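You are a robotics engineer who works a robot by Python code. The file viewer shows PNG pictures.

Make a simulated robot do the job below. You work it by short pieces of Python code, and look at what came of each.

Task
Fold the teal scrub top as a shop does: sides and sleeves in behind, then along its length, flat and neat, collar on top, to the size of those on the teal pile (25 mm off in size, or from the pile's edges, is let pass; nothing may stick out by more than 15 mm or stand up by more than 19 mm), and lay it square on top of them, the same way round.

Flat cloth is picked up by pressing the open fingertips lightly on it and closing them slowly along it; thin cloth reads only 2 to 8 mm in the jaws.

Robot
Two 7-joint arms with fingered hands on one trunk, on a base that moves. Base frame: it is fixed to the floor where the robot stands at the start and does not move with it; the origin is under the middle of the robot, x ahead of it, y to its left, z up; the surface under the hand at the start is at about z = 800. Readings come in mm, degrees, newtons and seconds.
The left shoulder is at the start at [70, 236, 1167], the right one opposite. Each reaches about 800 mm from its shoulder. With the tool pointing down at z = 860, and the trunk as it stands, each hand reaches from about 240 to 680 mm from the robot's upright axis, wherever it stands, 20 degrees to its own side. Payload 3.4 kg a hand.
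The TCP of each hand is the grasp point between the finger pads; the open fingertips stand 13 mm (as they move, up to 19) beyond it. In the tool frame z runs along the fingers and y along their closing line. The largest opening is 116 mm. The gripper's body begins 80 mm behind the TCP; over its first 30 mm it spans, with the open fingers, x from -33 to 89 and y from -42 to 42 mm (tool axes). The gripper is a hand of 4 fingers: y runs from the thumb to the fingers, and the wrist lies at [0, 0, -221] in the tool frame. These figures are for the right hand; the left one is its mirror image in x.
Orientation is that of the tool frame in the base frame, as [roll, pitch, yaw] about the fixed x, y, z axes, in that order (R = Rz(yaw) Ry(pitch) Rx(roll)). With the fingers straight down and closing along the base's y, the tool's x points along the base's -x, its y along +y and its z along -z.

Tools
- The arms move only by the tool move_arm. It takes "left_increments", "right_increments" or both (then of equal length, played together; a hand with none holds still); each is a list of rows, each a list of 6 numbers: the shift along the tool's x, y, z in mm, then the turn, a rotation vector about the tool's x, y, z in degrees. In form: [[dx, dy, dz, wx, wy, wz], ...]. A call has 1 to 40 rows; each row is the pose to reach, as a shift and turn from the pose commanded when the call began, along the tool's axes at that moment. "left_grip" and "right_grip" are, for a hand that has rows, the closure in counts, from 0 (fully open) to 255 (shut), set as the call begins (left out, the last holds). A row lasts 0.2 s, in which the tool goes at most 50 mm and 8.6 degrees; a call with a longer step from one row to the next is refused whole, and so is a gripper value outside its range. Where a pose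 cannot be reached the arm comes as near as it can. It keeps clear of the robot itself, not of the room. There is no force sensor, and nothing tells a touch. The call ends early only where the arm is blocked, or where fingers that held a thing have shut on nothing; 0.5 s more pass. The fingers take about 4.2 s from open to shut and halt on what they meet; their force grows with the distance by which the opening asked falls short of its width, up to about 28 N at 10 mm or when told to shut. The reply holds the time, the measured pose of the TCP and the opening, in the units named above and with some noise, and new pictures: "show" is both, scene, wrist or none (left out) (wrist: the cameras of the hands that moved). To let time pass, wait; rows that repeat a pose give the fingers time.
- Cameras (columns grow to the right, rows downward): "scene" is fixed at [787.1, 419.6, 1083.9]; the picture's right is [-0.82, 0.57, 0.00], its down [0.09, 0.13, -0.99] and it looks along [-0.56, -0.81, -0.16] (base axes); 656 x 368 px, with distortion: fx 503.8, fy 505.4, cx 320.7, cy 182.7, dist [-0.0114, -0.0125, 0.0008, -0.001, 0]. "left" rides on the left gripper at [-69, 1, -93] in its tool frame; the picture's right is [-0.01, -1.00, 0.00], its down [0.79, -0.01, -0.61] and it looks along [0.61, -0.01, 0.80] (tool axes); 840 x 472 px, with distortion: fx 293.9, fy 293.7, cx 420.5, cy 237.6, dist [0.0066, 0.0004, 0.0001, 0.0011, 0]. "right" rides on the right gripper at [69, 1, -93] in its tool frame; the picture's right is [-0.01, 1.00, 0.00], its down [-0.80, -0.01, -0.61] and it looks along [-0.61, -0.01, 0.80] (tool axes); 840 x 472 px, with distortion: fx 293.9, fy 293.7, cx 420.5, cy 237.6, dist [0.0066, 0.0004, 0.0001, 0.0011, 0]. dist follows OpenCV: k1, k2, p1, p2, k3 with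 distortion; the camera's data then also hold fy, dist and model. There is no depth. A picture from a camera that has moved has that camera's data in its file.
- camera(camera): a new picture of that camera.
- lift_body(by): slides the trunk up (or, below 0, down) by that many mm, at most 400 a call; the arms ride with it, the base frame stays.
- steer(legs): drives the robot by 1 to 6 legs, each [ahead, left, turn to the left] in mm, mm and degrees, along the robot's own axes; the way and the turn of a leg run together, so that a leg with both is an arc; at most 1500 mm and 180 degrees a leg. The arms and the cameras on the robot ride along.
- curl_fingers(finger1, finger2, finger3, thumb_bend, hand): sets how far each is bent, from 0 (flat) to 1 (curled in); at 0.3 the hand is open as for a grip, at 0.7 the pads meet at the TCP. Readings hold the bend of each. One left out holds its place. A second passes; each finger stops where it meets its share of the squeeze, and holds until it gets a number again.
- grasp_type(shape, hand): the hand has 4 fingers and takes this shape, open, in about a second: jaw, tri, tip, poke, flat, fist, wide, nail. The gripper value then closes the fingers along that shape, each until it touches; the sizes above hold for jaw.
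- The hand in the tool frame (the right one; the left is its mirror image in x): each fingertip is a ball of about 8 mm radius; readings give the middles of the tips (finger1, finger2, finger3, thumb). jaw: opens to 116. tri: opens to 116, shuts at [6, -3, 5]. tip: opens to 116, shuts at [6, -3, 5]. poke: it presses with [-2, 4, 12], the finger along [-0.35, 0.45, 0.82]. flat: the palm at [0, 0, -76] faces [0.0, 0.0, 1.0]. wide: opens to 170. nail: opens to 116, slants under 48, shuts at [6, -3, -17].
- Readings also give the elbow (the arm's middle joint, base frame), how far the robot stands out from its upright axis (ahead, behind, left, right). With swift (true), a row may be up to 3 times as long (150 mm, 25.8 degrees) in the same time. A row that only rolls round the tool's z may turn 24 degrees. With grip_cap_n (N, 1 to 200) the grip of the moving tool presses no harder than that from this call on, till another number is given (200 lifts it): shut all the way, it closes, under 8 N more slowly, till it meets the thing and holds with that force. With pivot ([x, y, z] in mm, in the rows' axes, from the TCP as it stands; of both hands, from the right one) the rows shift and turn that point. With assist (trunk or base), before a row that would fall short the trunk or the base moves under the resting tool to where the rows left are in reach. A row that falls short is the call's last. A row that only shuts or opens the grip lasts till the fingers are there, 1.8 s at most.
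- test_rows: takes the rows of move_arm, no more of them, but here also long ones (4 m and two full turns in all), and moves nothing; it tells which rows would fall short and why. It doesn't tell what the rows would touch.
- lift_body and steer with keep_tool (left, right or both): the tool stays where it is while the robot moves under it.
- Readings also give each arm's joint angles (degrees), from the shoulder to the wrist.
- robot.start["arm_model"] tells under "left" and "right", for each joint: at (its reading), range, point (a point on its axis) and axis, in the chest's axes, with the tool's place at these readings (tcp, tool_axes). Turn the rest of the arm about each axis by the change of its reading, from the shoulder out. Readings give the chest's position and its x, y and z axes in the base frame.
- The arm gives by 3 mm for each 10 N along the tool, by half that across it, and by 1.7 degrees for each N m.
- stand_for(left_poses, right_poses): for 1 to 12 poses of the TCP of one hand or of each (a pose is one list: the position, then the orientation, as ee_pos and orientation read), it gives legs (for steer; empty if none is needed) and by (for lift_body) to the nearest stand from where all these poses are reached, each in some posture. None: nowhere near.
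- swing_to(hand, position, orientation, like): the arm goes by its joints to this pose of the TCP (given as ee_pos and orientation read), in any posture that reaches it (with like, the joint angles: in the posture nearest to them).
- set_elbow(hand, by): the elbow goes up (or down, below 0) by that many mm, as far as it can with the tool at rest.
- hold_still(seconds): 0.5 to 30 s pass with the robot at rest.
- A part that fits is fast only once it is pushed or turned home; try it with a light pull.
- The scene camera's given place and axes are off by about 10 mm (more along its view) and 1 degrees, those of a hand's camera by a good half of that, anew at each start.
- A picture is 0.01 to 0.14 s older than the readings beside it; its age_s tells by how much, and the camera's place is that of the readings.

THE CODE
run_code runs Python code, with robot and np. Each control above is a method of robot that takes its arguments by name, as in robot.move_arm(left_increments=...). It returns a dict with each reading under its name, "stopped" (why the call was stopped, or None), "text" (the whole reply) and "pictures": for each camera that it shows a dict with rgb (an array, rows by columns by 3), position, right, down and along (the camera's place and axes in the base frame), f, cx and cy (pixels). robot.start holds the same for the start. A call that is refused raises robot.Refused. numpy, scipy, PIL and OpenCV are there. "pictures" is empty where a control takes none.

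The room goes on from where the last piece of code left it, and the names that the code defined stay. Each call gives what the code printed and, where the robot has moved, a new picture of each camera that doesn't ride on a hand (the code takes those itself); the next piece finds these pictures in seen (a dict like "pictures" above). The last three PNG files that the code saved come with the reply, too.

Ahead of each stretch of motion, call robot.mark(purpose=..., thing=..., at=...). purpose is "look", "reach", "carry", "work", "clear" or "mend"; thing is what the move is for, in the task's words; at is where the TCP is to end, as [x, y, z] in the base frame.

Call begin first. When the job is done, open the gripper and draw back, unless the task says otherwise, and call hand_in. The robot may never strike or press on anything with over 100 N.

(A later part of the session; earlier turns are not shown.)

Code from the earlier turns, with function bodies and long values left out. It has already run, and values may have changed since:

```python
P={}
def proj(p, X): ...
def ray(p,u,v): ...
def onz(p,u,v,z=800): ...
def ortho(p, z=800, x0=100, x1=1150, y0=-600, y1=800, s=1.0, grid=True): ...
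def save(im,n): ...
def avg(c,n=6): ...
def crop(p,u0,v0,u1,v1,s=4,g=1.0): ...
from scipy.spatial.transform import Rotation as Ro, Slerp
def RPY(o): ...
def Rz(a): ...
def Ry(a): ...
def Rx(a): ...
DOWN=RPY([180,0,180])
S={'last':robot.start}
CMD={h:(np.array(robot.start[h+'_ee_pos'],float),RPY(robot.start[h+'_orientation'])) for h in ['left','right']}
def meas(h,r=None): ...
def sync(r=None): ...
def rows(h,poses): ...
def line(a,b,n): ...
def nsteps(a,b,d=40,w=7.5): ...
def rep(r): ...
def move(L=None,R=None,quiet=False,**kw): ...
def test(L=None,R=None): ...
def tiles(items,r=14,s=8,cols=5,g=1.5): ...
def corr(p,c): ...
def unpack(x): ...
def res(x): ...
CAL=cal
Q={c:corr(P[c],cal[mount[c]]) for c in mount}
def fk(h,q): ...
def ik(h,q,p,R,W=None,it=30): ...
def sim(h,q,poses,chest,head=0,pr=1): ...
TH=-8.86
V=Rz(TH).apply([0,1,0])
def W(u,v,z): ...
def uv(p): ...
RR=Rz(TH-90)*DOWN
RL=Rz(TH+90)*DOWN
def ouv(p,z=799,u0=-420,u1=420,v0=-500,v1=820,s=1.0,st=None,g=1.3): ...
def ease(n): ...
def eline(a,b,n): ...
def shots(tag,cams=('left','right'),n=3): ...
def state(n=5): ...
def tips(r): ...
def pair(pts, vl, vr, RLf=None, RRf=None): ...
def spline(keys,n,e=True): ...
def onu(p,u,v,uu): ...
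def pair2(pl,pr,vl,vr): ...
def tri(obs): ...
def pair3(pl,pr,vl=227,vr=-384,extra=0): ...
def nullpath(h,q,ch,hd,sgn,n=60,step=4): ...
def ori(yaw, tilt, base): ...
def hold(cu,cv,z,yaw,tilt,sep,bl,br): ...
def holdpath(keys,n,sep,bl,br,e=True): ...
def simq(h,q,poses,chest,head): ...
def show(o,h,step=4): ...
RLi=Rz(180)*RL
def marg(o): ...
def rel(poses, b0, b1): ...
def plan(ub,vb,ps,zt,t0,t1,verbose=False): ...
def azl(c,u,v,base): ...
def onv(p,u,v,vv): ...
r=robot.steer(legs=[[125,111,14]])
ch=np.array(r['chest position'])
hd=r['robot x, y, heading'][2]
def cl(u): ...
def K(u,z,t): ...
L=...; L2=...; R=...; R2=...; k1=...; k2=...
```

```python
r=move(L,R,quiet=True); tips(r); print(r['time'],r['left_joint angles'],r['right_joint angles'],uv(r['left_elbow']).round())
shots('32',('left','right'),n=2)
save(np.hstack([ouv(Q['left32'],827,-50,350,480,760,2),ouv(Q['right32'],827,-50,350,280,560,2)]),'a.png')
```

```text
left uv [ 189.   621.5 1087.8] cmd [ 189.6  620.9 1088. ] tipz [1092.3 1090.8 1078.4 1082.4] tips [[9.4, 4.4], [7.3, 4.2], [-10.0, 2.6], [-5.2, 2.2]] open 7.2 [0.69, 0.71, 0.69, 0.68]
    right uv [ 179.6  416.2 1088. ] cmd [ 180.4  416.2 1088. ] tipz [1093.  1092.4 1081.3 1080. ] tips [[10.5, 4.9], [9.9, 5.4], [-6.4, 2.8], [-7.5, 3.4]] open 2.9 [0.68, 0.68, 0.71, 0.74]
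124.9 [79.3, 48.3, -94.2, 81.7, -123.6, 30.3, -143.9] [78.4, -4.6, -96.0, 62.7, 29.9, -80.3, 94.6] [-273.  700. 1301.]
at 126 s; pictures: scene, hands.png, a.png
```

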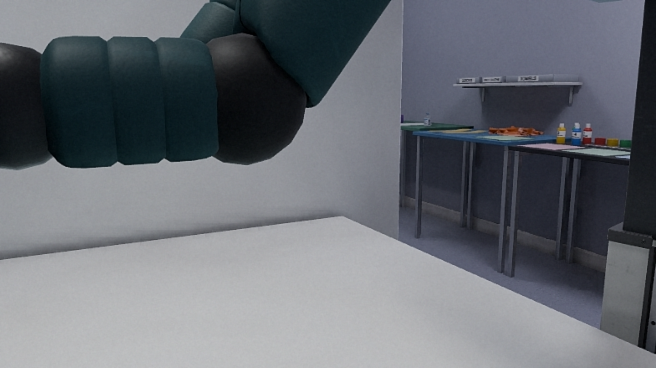

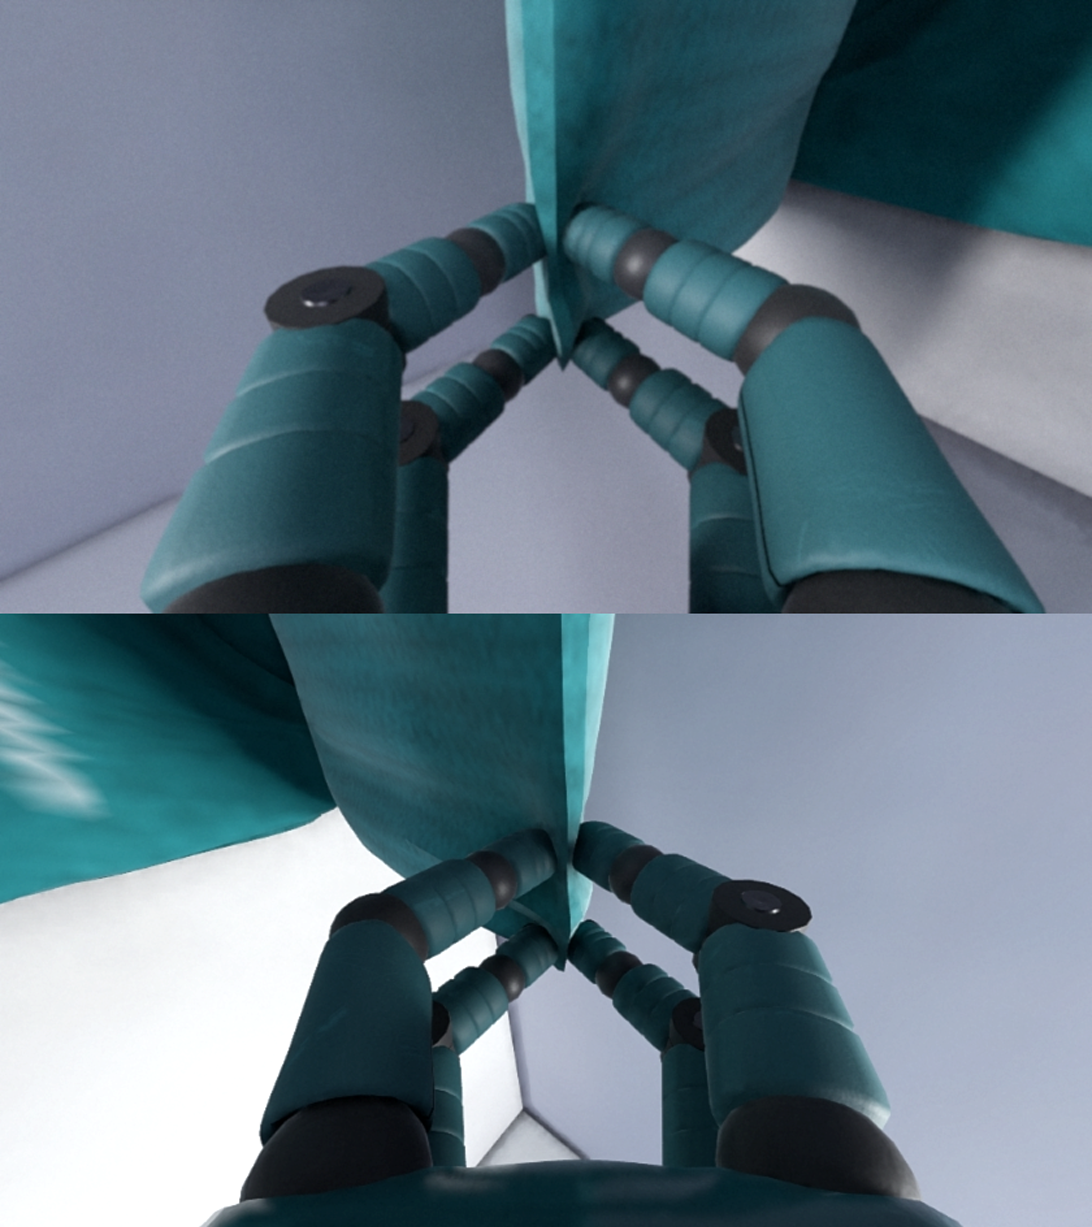

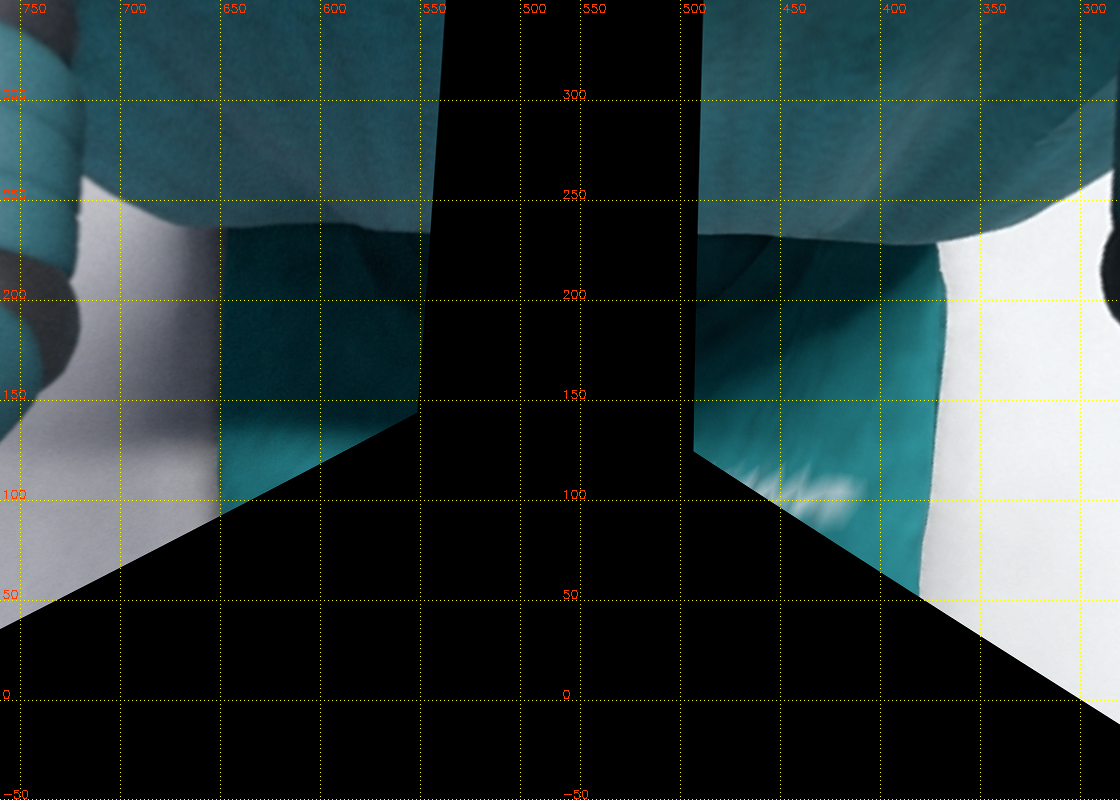

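```python
k2=[K(185,1088,51),(80,520,992,-2.6,42),(0,521.5,915,-2.6,33),(-32,523,885,-2.6,28)]
L2,R2=holdpath(k2,15,205,RLi,RR)
print(test(L2,R2)['text'][:30])
r=move(L2,R2,quiet=True); tips(r); print(r['time'],r['left_joint angles'],r['right_joint angles'],uv(r['left_elbow']).round())
shots('33',('left','right'),n=2)
save(np.hstack([ouv(Q['left33'],829,-150,320,500,740,2),ouv(Q['right33'],829,-150,320,300,540,2)]),'a.png')
```

```text
every row is in reach
left fin
    left uv [-28.1 625.3 885.4] cmd [-27.4 625.4 885. ] tipz [885.9 884.6 878.4 881.1] tips [[9.4, 4.4], [5.9, 4.0], [-10.0, 2.6], [-7.0, 1.2]] open 7.0 [0.69, 0.71, 0.69, 0.68]
    right uv [-36.9 420.4 884.8] cmd [-36.6 420.6 885. ] tipz [884.4 884.6 878.1 878.2] tips [[9.8, 5.7], [9.9, 5.4], [-6.6, 4.0], [-6.8, 3.9]] open 2.7 [0.69, 0.69, 0.71, 0.69]
129.2 [60.6, 63.6, -102.1, 99.7, -137.1, 32.8, -133.9] [54.6, -9.1, -102.0, 68.4, 30.6, -80.9, 108.9] [-357.  729. 1264.]
at 130 s; pictures: scene, hands.png, a.png
```

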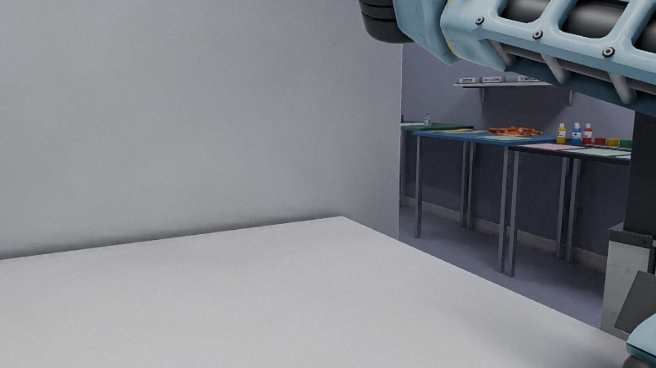

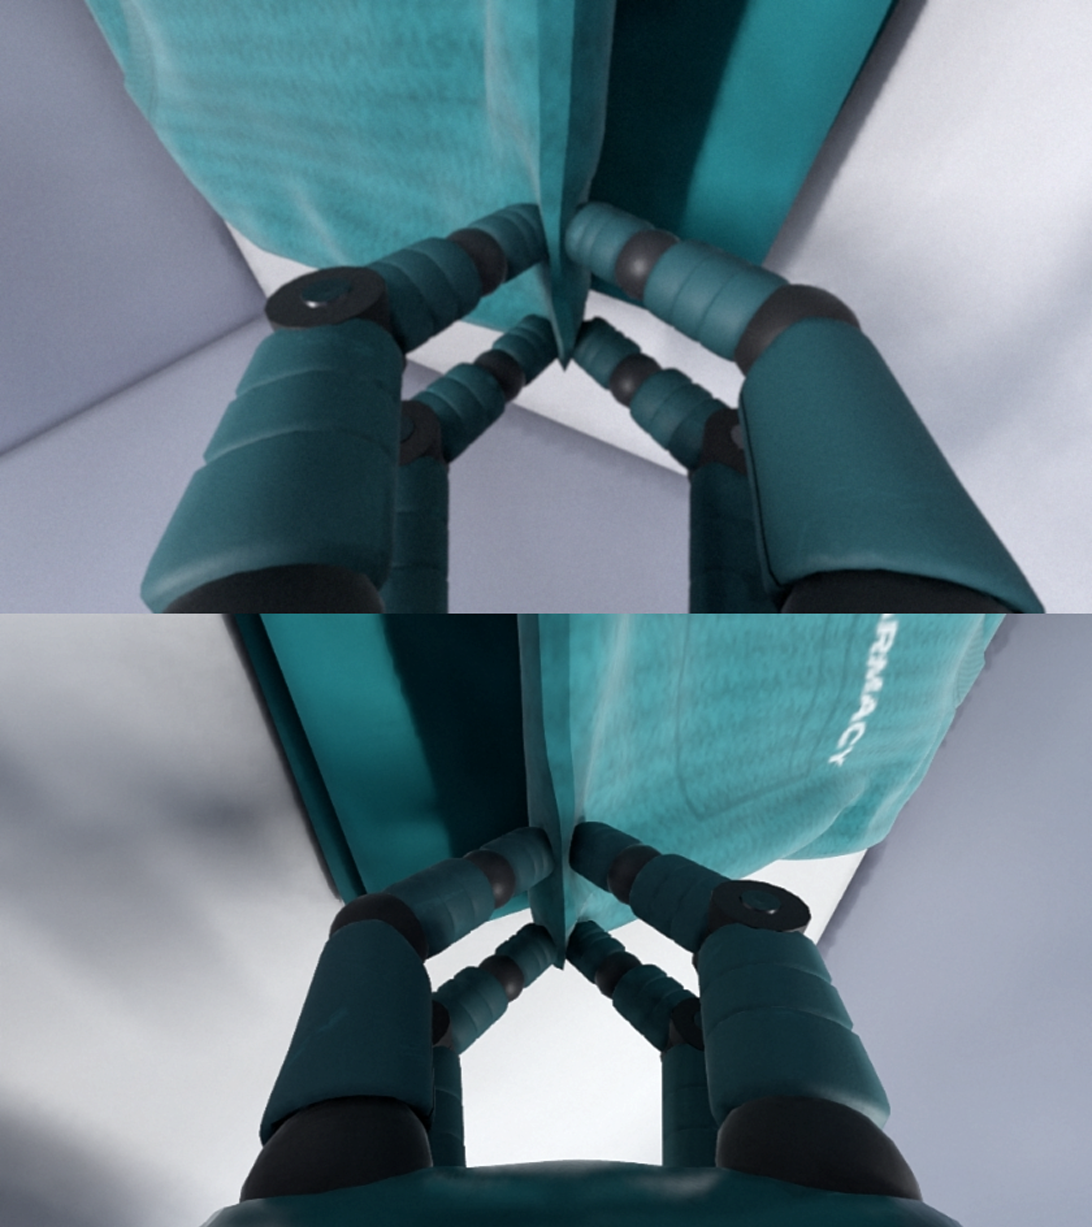

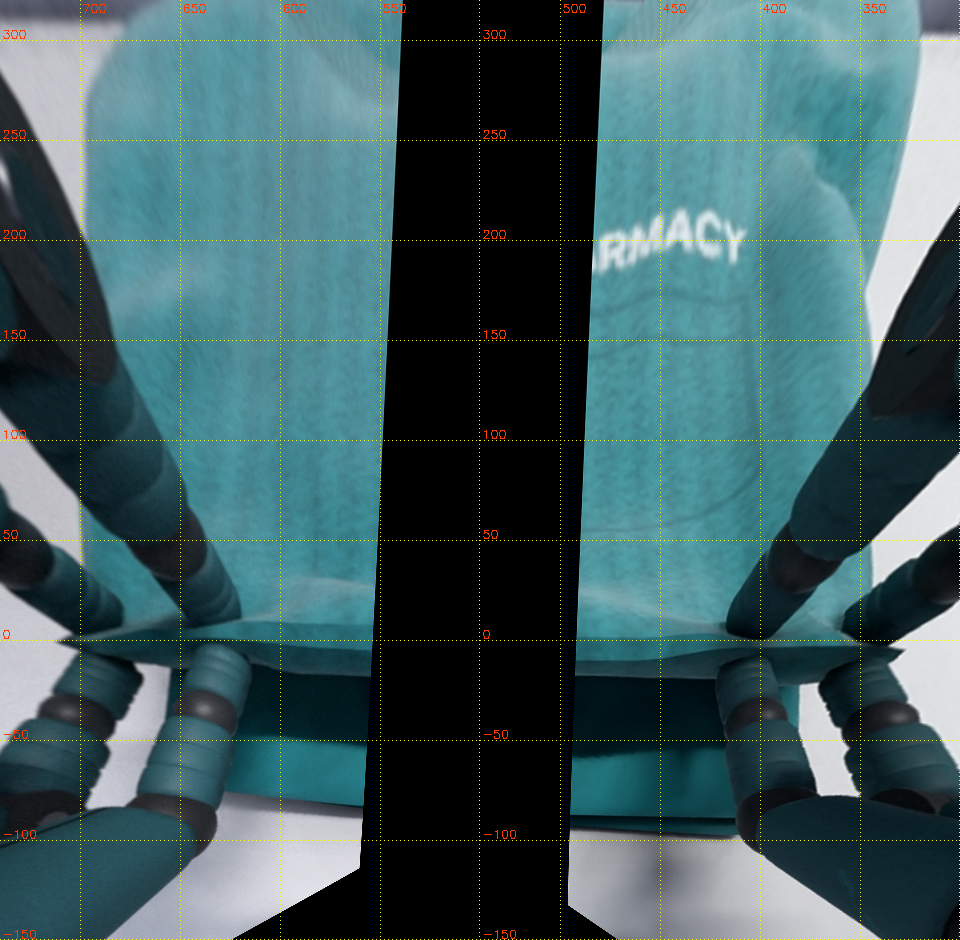

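```python
k3=[(-32,523,885,-2.6,28),(-52,521.5,866,-3,21),(-66,521,853,-3.2,15)]
L3,R3=holdpath(k3,6,205,RLi,RR)
print(test(L3,R3)['text'][:30])
r=move(L3,R3,quiet=True); tips(r); print(r['time'],r['left_joint angles'],r['right_joint angles'],uv(r['left_elbow']).round())
shots('34',('left','right'),n=2)
save(np.hstack([ouv(Q['left34'],845,-150,320,500,740,2),ouv(Q['right34'],845,-150,320,300,540,2)]),'a.png')
```

```text
every row is in reach
left fin
    left uv [-58.7 622.3 858.4] cmd [-60.3 623.3 853. ] tipz [857.  857.6 852.2 855.3] tips [[9.4, 4.0], [6.3, 2.6], [-11.0, 3.4], [-7.0, 1.2]] open 7.0 [0.69, 0.71, 0.68, 0.68]
    right uv [-70.4 418.6 858.9] cmd [-71.7 418.7 853. ] tipz [857.7 856.2 853.  852.8] tips [[8.0, 3.5], [9.2, 5.3], [-7.3, 4.0], [-7.7, 4.2]] open 2.5 [0.69, 0.69, 0.7, 0.69]
135.3 [64.8, 59.2, -107.9, 95.2, -121.7, 39.7, -144.4] [51.7, -8.8, -98.7, 65.3, 39.4, -76.8, 103.7] [-335.  722. 1264.]
at 135 s; pictures: scene, hands.png, a.png
```

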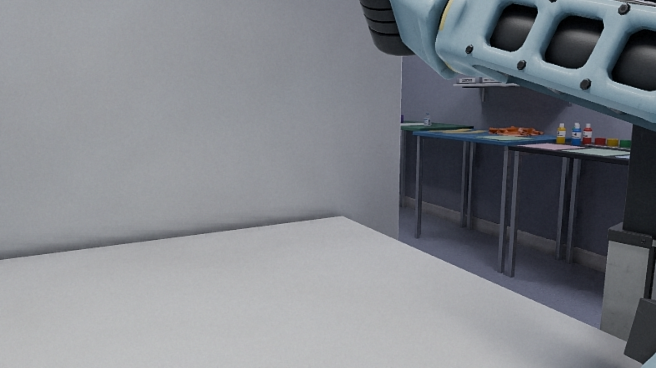

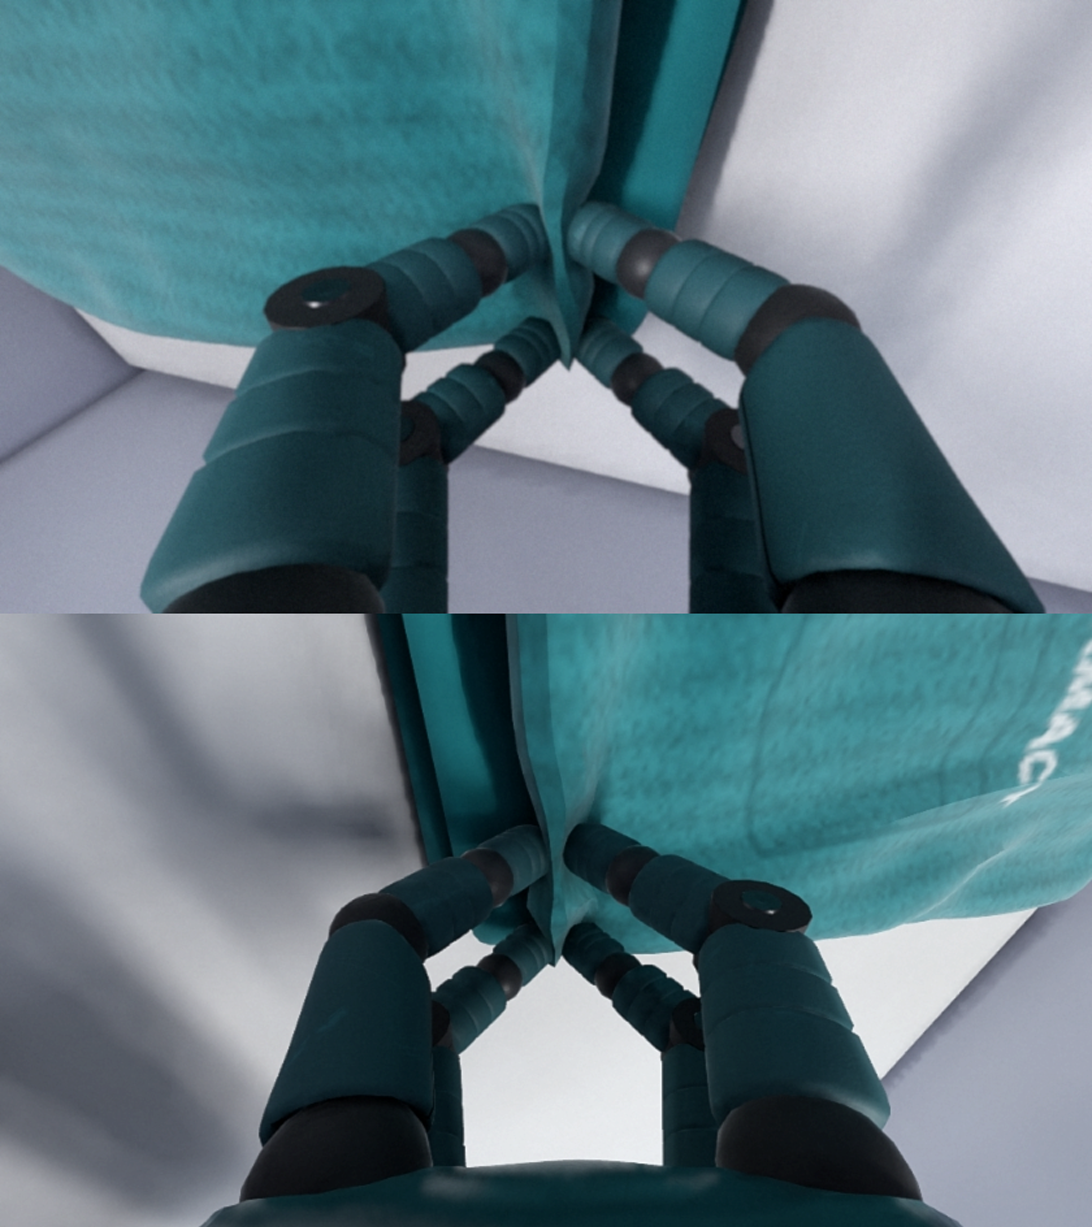

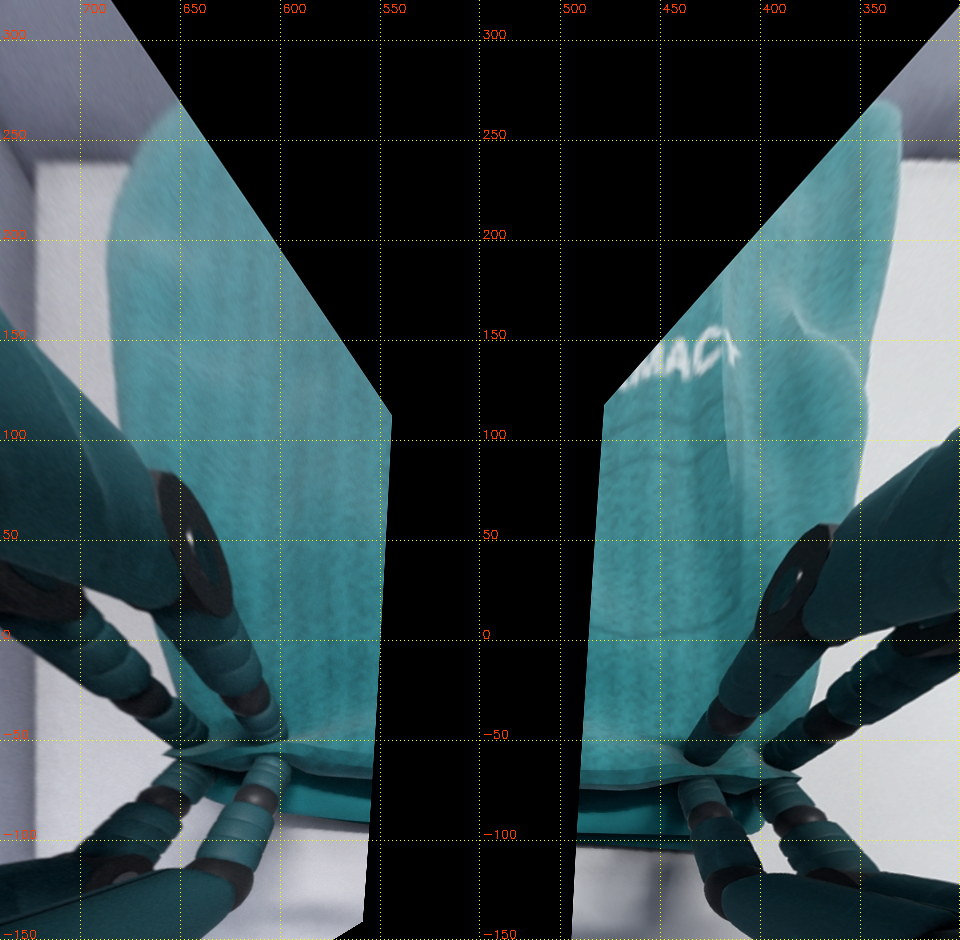

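```python
robot.mark(purpose="clear",thing="folded teal scrub top on the teal pile",at=W(-100,625,900).tolist())
ks=[(-66,859,15),(-66,861,15),(-68,862,14),(-72,862,12),(-78,862,10),(-85,862,8),(-93,862,6),(-101,862,5),(-109,863,4),(-115,868,3),(-118,882,2),(-116,902,1)]
H=[hold(a,521,b,-3.2,c,205,RLi,RR) for a,b,c in ks]
L=[h[0] for h in H]; R=[h[1] for h in H]
print(test(L,R)['text'][:30])
r=move(L,R,quiet=True,left_grip=150,right_grip=150); tips(r); print(r['time'],r['left_joint angles'],r['right_joint angles'],uv(r['left_elbow']).round())
shots('35',('left','right'),n=2)
save(np.hstack([ouv(Q['left35'],845,-150,320,500,740,2),ouv(Q['right35'],845,-150,320,300,540,2)]),'a.png')
```

```text
every row is in reach
left fin
    left uv [-109.5  623.9  901.3] cmd [-110.3  623.3  902. ] tipz [896.7 896.7 896.1 895.8] tips [[31.9, 5.2], [31.3, 5.1], [-31.6, 4.6], [-32.8, 5.0]] open 48.6 [0.54, 0.53, 0.53, 0.53]
    right uv [-122.2  418.7  901.9] cmd [-121.7  418.7  902. ] tipz [898.3 897.5 896.4 896.4] tips [[31.8, 4.2], [31.8, 5.0], [-32.2, 4.8], [-32.3, 4.9]] open 48.3 [0.53, 0.53, 0.53, 0.53]
139.1 [71.1, 64.1, -107.1, 103.3, -108.6, 58.4, -151.6] [52.3, -4.6, -91.2, 76.4, 51.6, -83.5, 101.1] [-349.  732. 1287.]
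at 139 s; pictures: scene, hands.png, a.png
```

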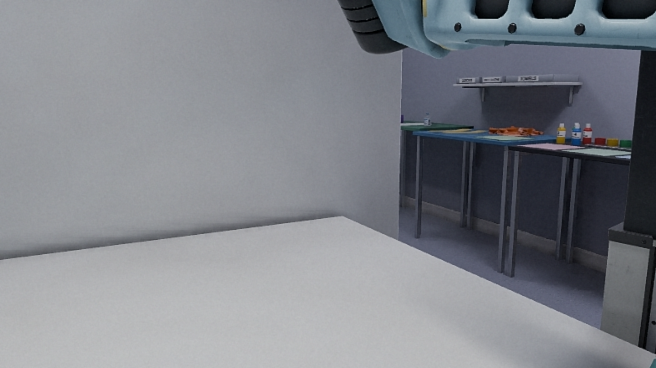

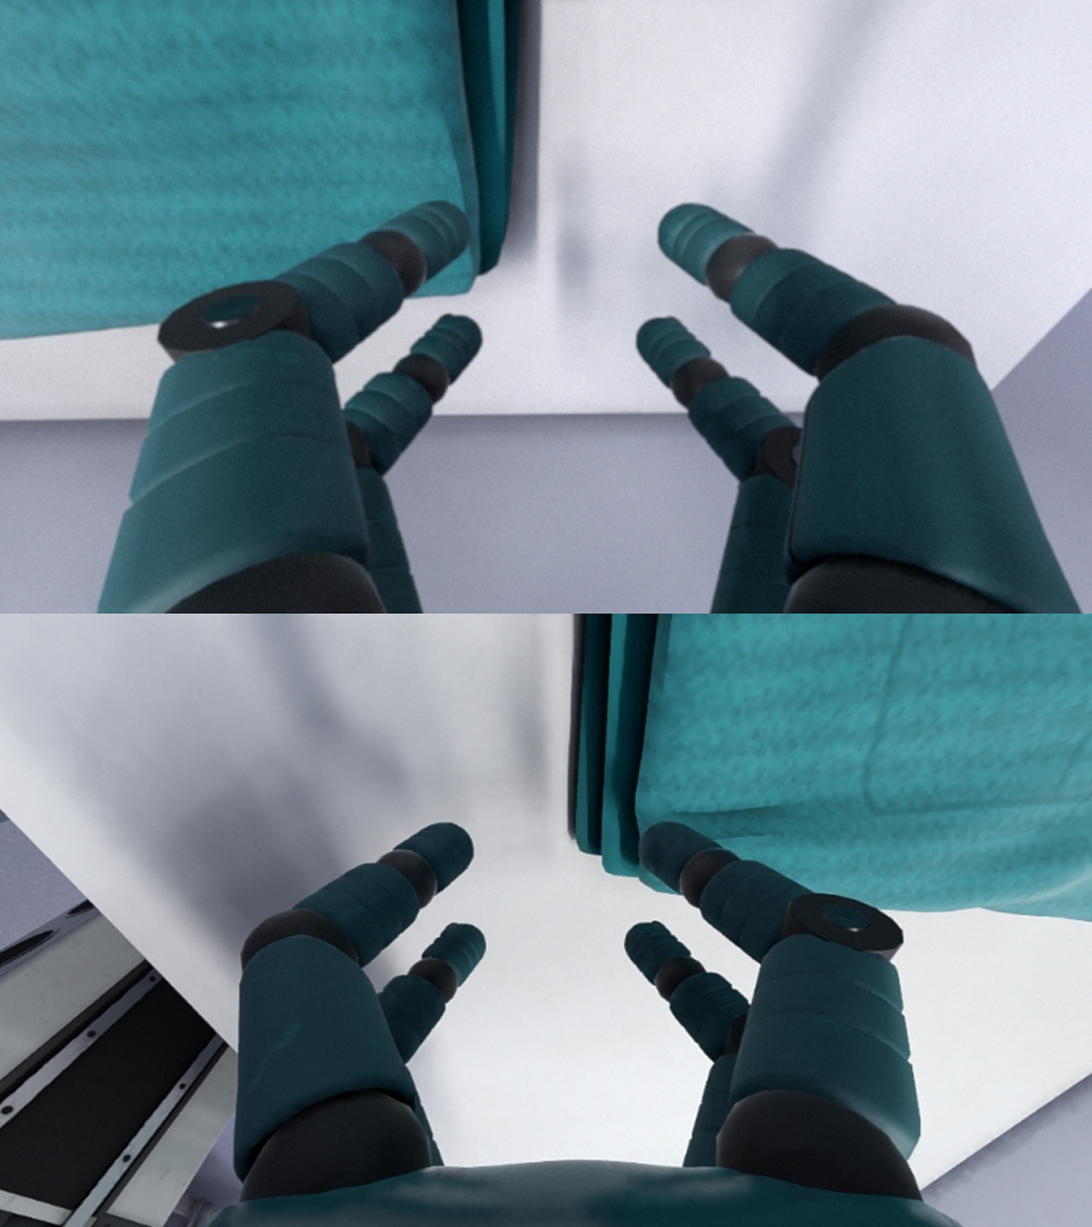

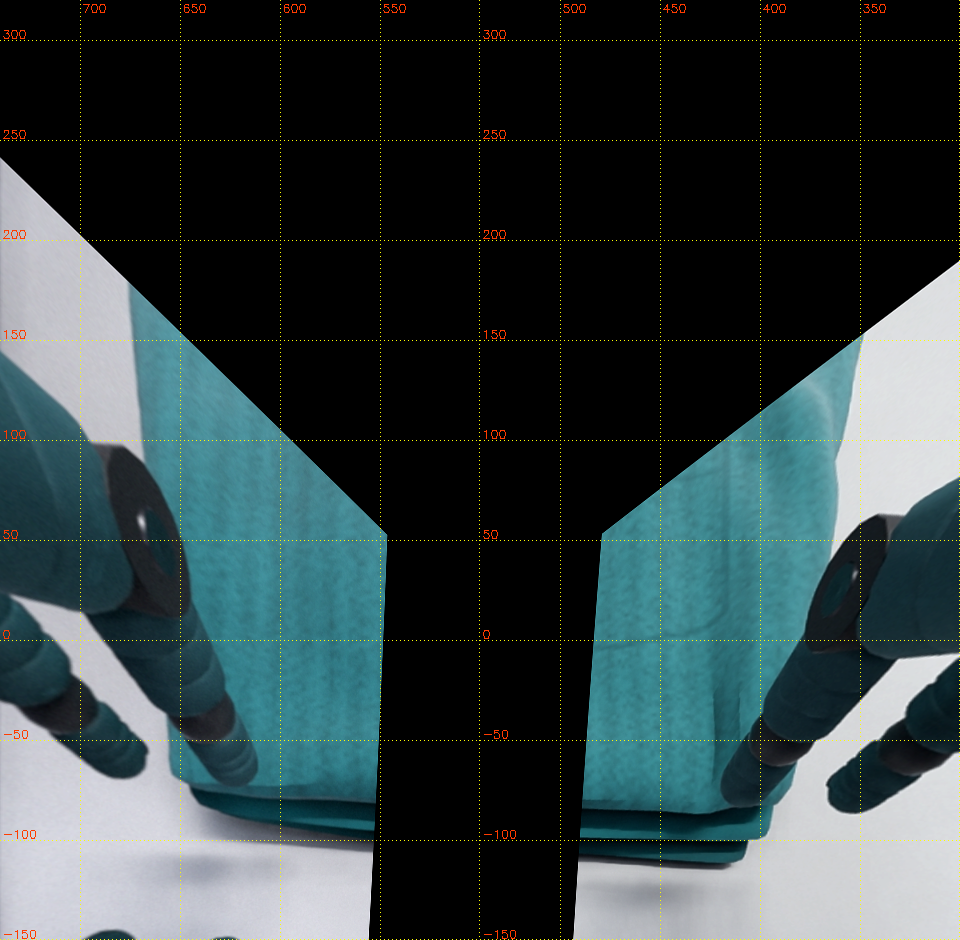

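```python
D0=Rz(TH)*DOWN
gL=(W(30,515,1100),Ro.from_rotvec(-V*np.radians(37))*D0)
gR=(W(-20,270,935),Rz(58)*D0)
robot.mark(purpose="look",thing="folded teal scrub top on the teal pile: size, edges and height",at=gL[0].tolist())
n=18
L=eline(CMD['left'],gL,n); R=eline(CMD['right'],gR,n)
print(test(L,R)['text'][:300])
ch=np.array(S['last']['chest position'])
show(simq('left',S['last']['left_joint angles'],L,ch,hd),'l',5); show(simq('right',S['last']['right_joint angles'],R,ch,hd),'r',5)
```

```text
every row is in reach
left fingertips at the last pose, as now bent (base frame): [[677.0, 466.0, 1107.0], [647.0, 471.0, 1084.0], [637.0, 408.0, 1084.0], [667.0, 403.0, 1107.0]]
right fingertips at the last pose, as now bent (base frame): [[530.0, 209.0, 931.0], [555.0, 238.0, 930.0], [604.0, 196.0
l [-106.  620.  908.] q [  71.   64. -106.  104. -108.   58. -149.] err 0 elb [-349.  735. 1287.]
l [-69. 591. 961.] q [  73.   67. -101.  110. -106.   55. -124.] err 0 elb [-361.  740. 1299.]
l [ -21.  554. 1028.] q [  75.   68.  -95.  118. -115.   53.  -82.] err 0 elb [-360.  741. 1306.]
l [  20.  523. 1086.] q [  76.   62.  -89.  123. -129.   60.  -41.] err 0 elb [-332.  733. 1305.]
l [  30.  515. 1100.] q [  76.   59.  -88.  123. -132.   64.  -32.] err 0 elb [-320.  728. 1303.]
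r [-118.  414.  903.] q [ 53.  -3. -92.  77.  53. -83.  96.] err 0 elb [-107.  114. 1179.]
r [-92. 375. 912.] q [ 60.   6. -96.  85.  59. -80.  57.] err 0 elb [ -77.   77. 1201.]
r [-57. 324. 923.] q [  68.   16. -101.   93.   67.  -75.    3.] err 0 elb [ -53.   31. 1234.]
r [-27. 281. 933.] q [  74.   24. -105.   97.   72.  -71.  -45.] err 0 elb [ -44.   -4. 1261.]
r [-20. 270. 935.] q [  75.   26. -106.   98.   73.  -70.  -57.] err 0 elb [ -43.  -13. 1268.]
at 139 s; pictures: scene
```

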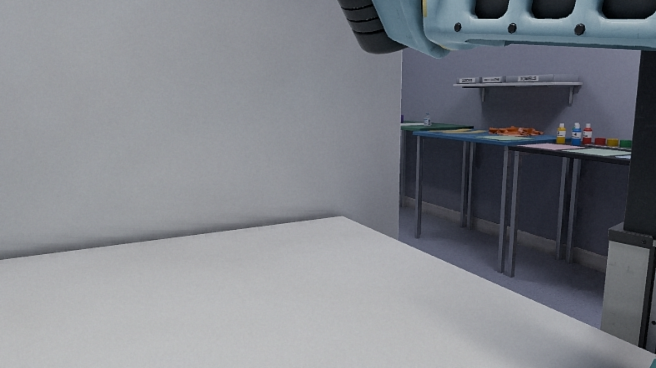

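```python
gR=(W(0,285,965),Rz(58)*Ro.from_rotvec(-V*np.radians(40))*D0)
L=eline(CMD['left'],gL,n); R=eline(CMD['right'],gR,n+4); L=L+[L[-1]]*4
L=eline(CMD['left'],gL,n+4)
t=test(L,R)['text']; print(t[:300])
if t.startswith('every'):
    r=move(L,R,quiet=True,left_grip=0,right_grip=0); tips(r); print(r['time'],r['left_joint angles'],r['right_joint angles'],uv(r['left_elbow']).round())
    shots('36',('left','right'),n=4)
    save(ouv(Q['left36'],852,-150,330,300,740,2),'a.png')
```

```text
every row is in reach
left fingertips at the last pose, as now bent (base frame): [[677.0, 466.0, 1107.0], [647.0, 471.0, 1084.0], [637.0, 408.0, 1084.0], [667.0, 403.0, 1107.0]]
right fingertips at the last pose, as now bent (base frame): [[557.0, 226.0, 950.0], [577.0, 249.0, 973.0], [625.0, 207.0
Traceback (most recent call last):
  File "code67", line 7, in <module>
    r=move(L,R,quiet=True,left_grip=0,right_grip=0); tips(r); print(r['time'],r['left_joint angles'],r['right_joint angles'],uv(r['left_elbow']).round())
  File "code4", line 31, in move
    r=robot.move_arm(**a,**kw)
Refused: row 11 steps farther than a row can; nothing moved
at 139 s; pictures: scene
```

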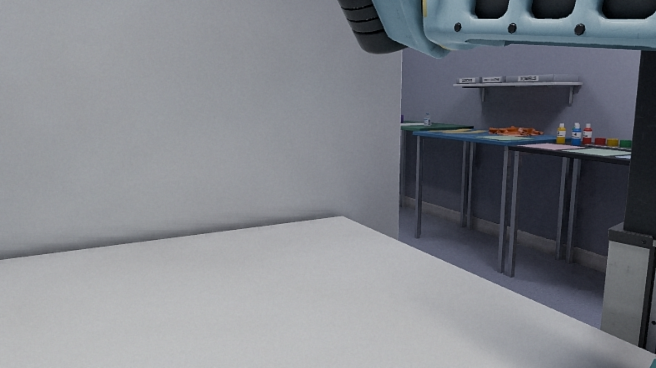

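```python
L=eline(CMD['left'],gL,25); R=eline(CMD['right'],gR,25)
r=move(L,R,quiet=True,left_grip=0,right_grip=0); tips(r); print(r['time'],r['left_joint angles'],r['right_joint angles'],uv(r['left_elbow']).round())
shots('36',('left','right'),n=4)
save(ouv(Q['left36'],852,-150,330,300,740,2),'a.png')
```

```text
left uv [  30.7  514.7 1099.5] cmd [  30.  515. 1100.] tipz [1107.  1084.6 1083.8 1107.5] tips [[65.5, 4.5], [65.5, 4.5], [-65.2, 5.1], [-65.6, 4.1]] open 115.5 [0.3, 0.3, 0.3, 0.3]
    right uv [7.000e-01 2.847e+02 9.648e+02] cmd [ -0. 285. 965.] tipz [947.9 973.3 973.2 948. ] tips [[66.0, 5.1], [65.5, 4.4], [-66.1, 5.9], [-66.4, 5.9]] open 115.5 [0.3, 0.3, 0.3, 0.3]
145.3 [77.2, 59.8, -88.2, 123.5, -131.3, 63.6, -31.8] [86.7, 40.2, -128.1, 119.8, 16.2, -37.0, -11.3] [-322.  726. 1305.]
at 145 s; pictures: scene, hands.png, a.png
```

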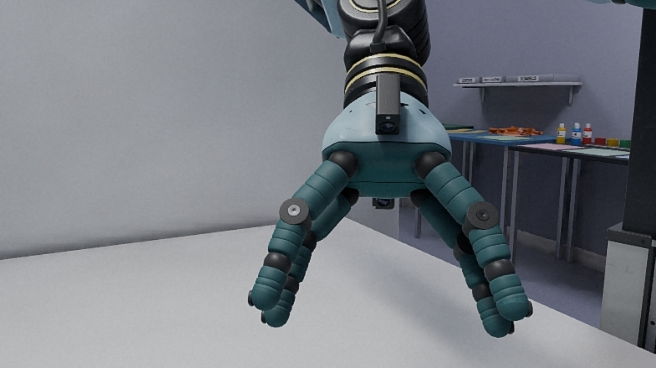

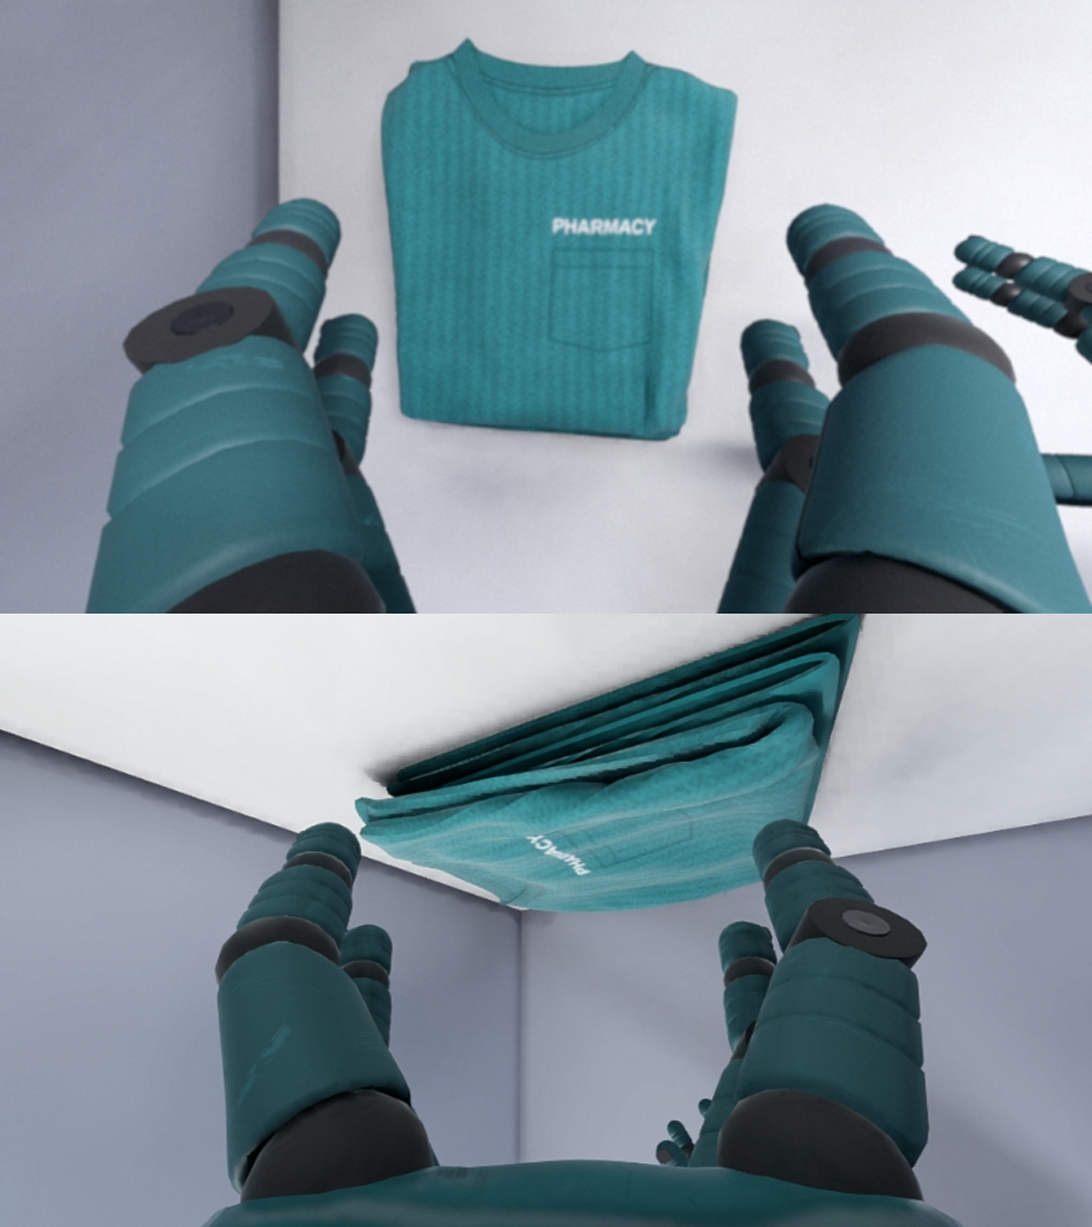

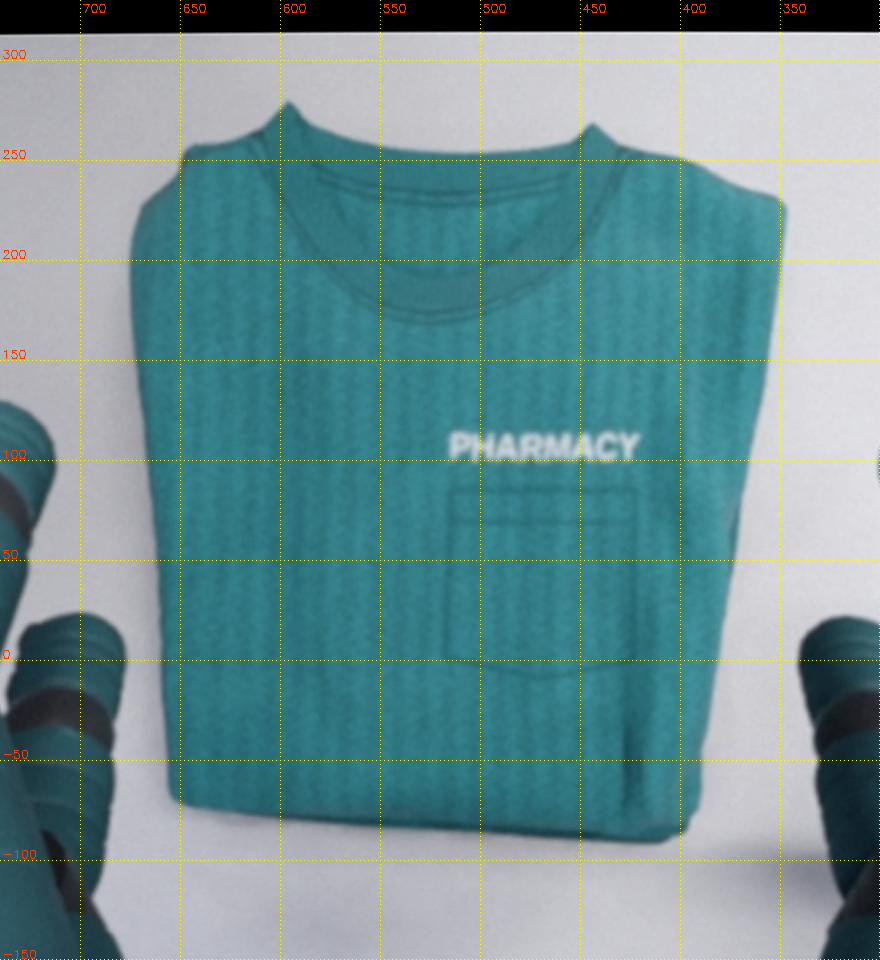

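```python
P['r']=avg('right',10); Q['r']=corr(P['r'],CAL['right'])
P['l']=avg('left',10); Q['l']=corr(P['l'],CAL['left'])
im=crop(P['r'],255,0,675,245,3.4,1.9); save(im[::-1,::-1].copy(),'a.png')
save(crop(P['l'],280,15,585,350,3.6,1.7),'b.png')
f=1.3
for n,a,b in [('Y end',(655,227),(533,838-614)),('P start',(553,226),(582,870-614)),('collar pt R',(632,51),(433,872-614)),('pocket bottom R',(648,345),(683,810-614)),('pocket bottom L',(550,339),(691,838-614)),('shoulder R',(737,95),(362,832-614))]:
    X,e=tri([(Q['l'],a[0]/f,a[1]/f),(Q['r'],b[0]/f,b[1]/f)]); print(n,uv(X).round(),e)
```

```text
Y end [104. 423. 860.] [array([-0.1,  0.2]), array([-0.3,  0.1])]
P start [106. 514. 858.] [array([ 0.2, -0.4]), array([ 0.4, -0.1])]
collar pt R [259. 448. 854.] [array([-3.6,  6. ]), array([-4.3,  2.5])]
pocket bottom R [ -7. 430. 866.] [array([-0.9,  4.3]), array([-6.1,  0.8])]
pocket bottom L [  1. 517. 850.] [array([-0.1,  0.5]), array([-0.6,  0. ])]
shoulder R [225. 349. 853.] [array([-1.1,  1.3]), array([-1.4,  0.7])]
at 145 s; pictures: a.png, b.png
```

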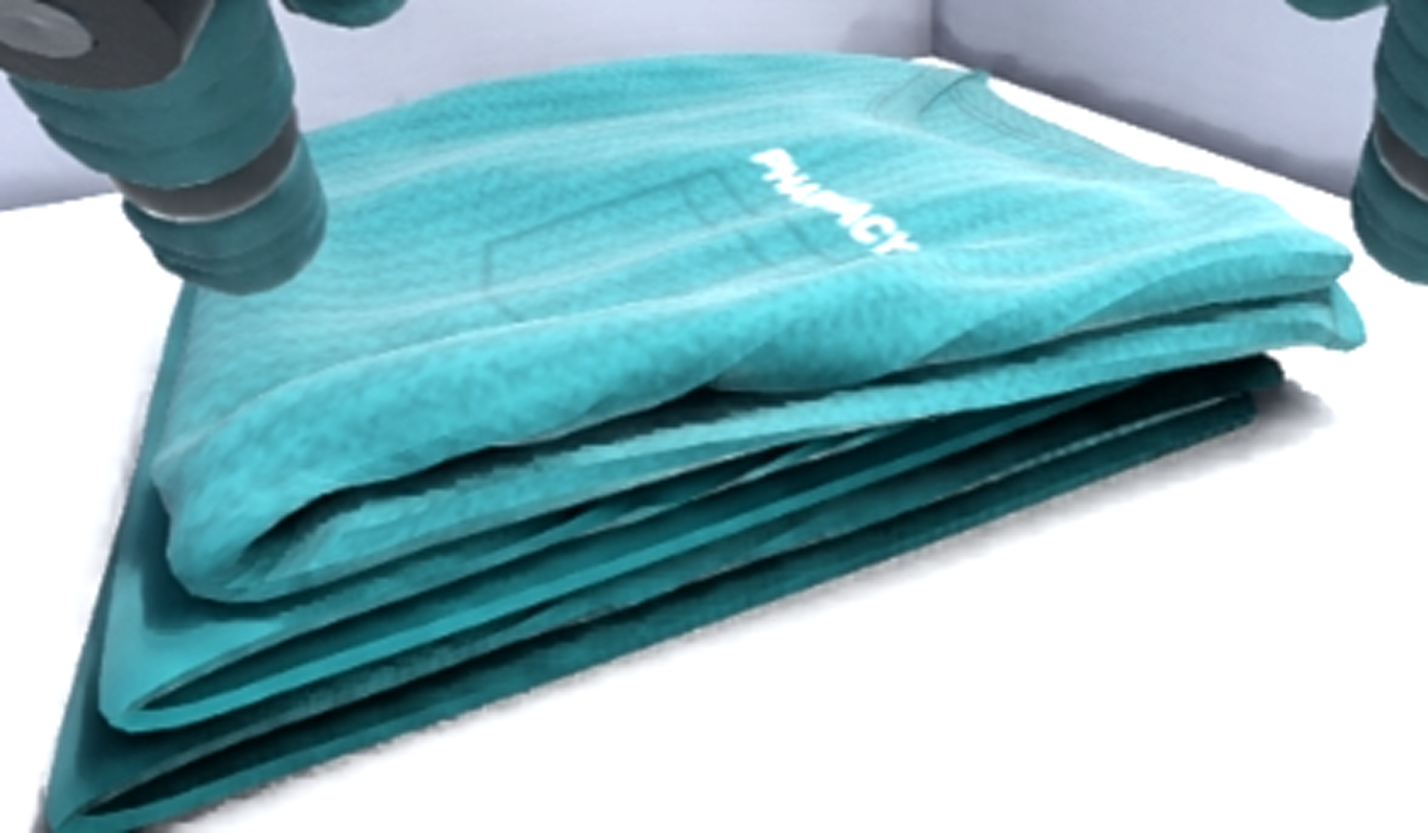

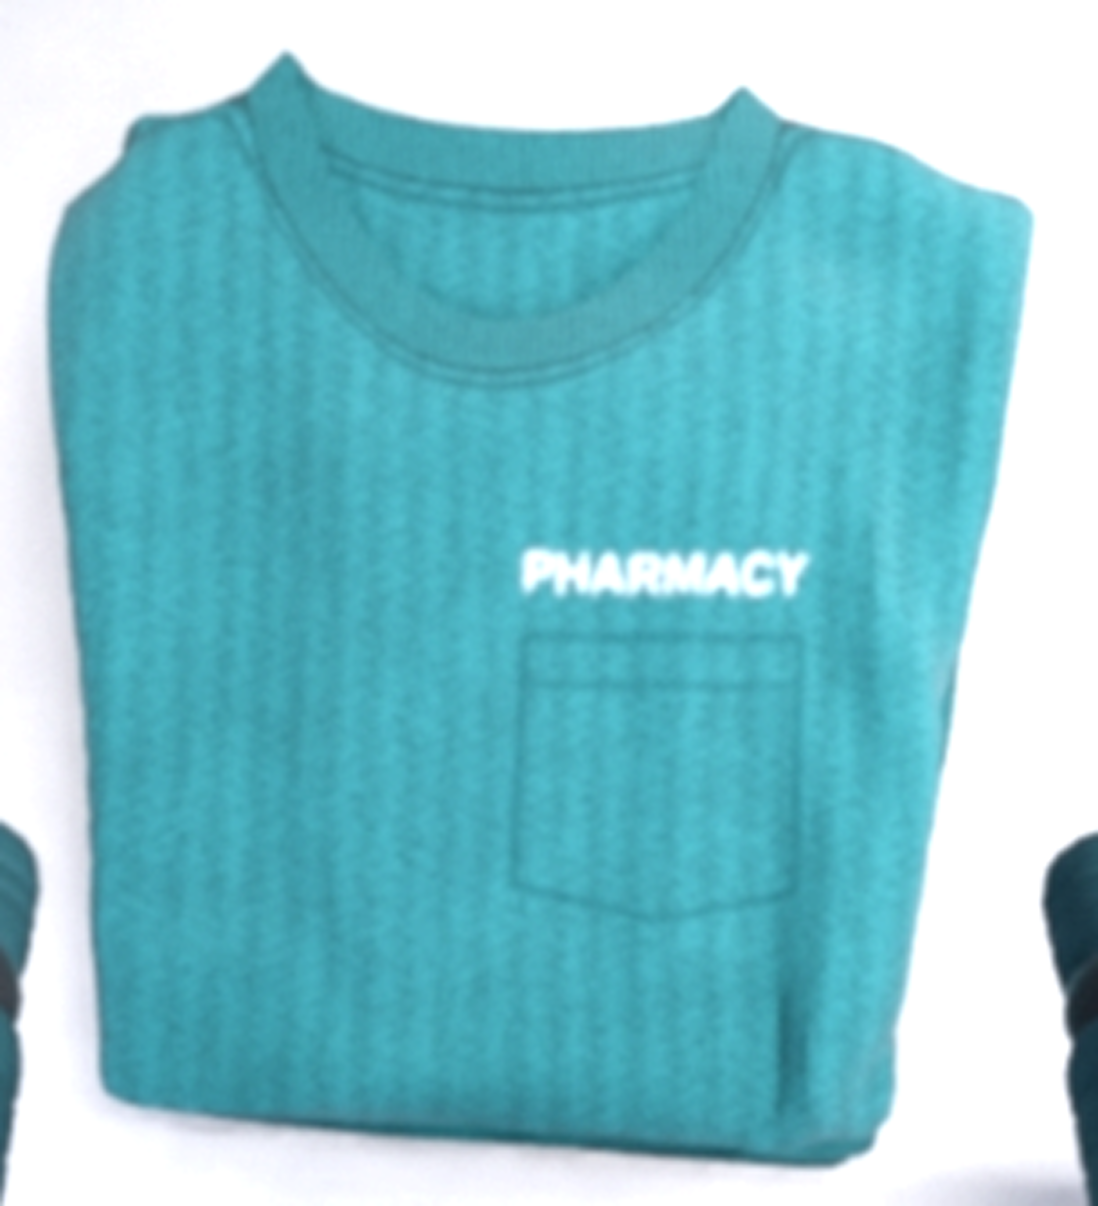

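```python
r=S['last']; ch=np.array(r['chest position']); hd=r['robot x, y, heading'][2]
f=3.4
def rpx(x,y): return 255+(1428-x)/f, (833-y)/f   # from the upside-down side view
for n,a,z in [('hem corner R',rpx(1363,340),836),('collar corner R',rpx(1352,258),853),('pile top corner far R',rpx(1280,370),826),('pile near R',rpx(105,700),826),('fold near R',rpx(165,545),850)]:
    print(n,uv(onz(Q['r'],*a,z)).round())
RLo=Rz(-3)*RL; RLi3=Rz(-3)*RLi
for ub,vb,ps,zt in [(-430,270,-12,1200),(-430,250,-18,1220),(-430,229,-20,1240)]:
    b1=(W(ub,vb,zt),TH+ps)
    for nm,Rg in [('outer',RLo),('inner',RLi3)]:
        g=(W(216,520,852),Rg)
        path=line(CMD['left'],CMD['left'],1)+line(CMD['left'],g,14)+line(g,(W(-60,525,1200),Ro.from_rotvec(-V*np.radians(15))*Rg),10)
        o=simq('left',r['left_joint angles'],path,*b1)
        print((ub,vb,ps,zt),nm,'err',round(max(x[1] for x in o[1:])),marg(o[1:]).round(),o[14][0].round(),'elb v',round(max(x[2][1] for x in o)))
```

```text
hem corner R [213. 336. 836.]
collar corner R [227. 350. 853.]
pile top corner far R [193. 349. 826.]
pile near R [-97. 401. 826.]
fold near R [-85. 408. 850.]
(-430, 270, -12, 1200) outer err 12 [ 61.  53.  63.   2.  51.   0. 113.] [ 72.  41. -82.  50. -98.  79.  18.] elb v 759
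(-430, 270, -12, 1200) inner err 9 [53. 49. 56.  2. 58.  0. 10.] [  76.   41.  -91.   50.  -92.   76. -162.] elb v 759
(-430, 250, -18, 1220) outer err 19 [ 71.  34.  60.   0.  50.   0. 121.] [ 70.  55. -86.  57. -93.  74.  18.] elb v 729
(-430, 250, -18, 1220) inner err 14 [65. 30. 56.  0. 59.  0. 10.] [  73.   55.  -91.   57.  -90.   72. -162.] elb v 729
(-430, 229, -20, 1240) outer err 24 [ 69.  24.  56.   0.  48.   2. 129.] [ 69.  58. -90.  56. -89.  69.  15.] elb v 704
(-430, 229, -20, 1240) inner err 15 [66. 21. 54.  0. 58.  1.  7.] [  70.   58.  -92.   56.  -88.   69. -165.] elb v 704
at 145 s; pictures: none, as the robot has not moved
```

```python
import time
shots('m0',['left','right'],3)
```

```text
at 145 s; pictures: hands.png
```

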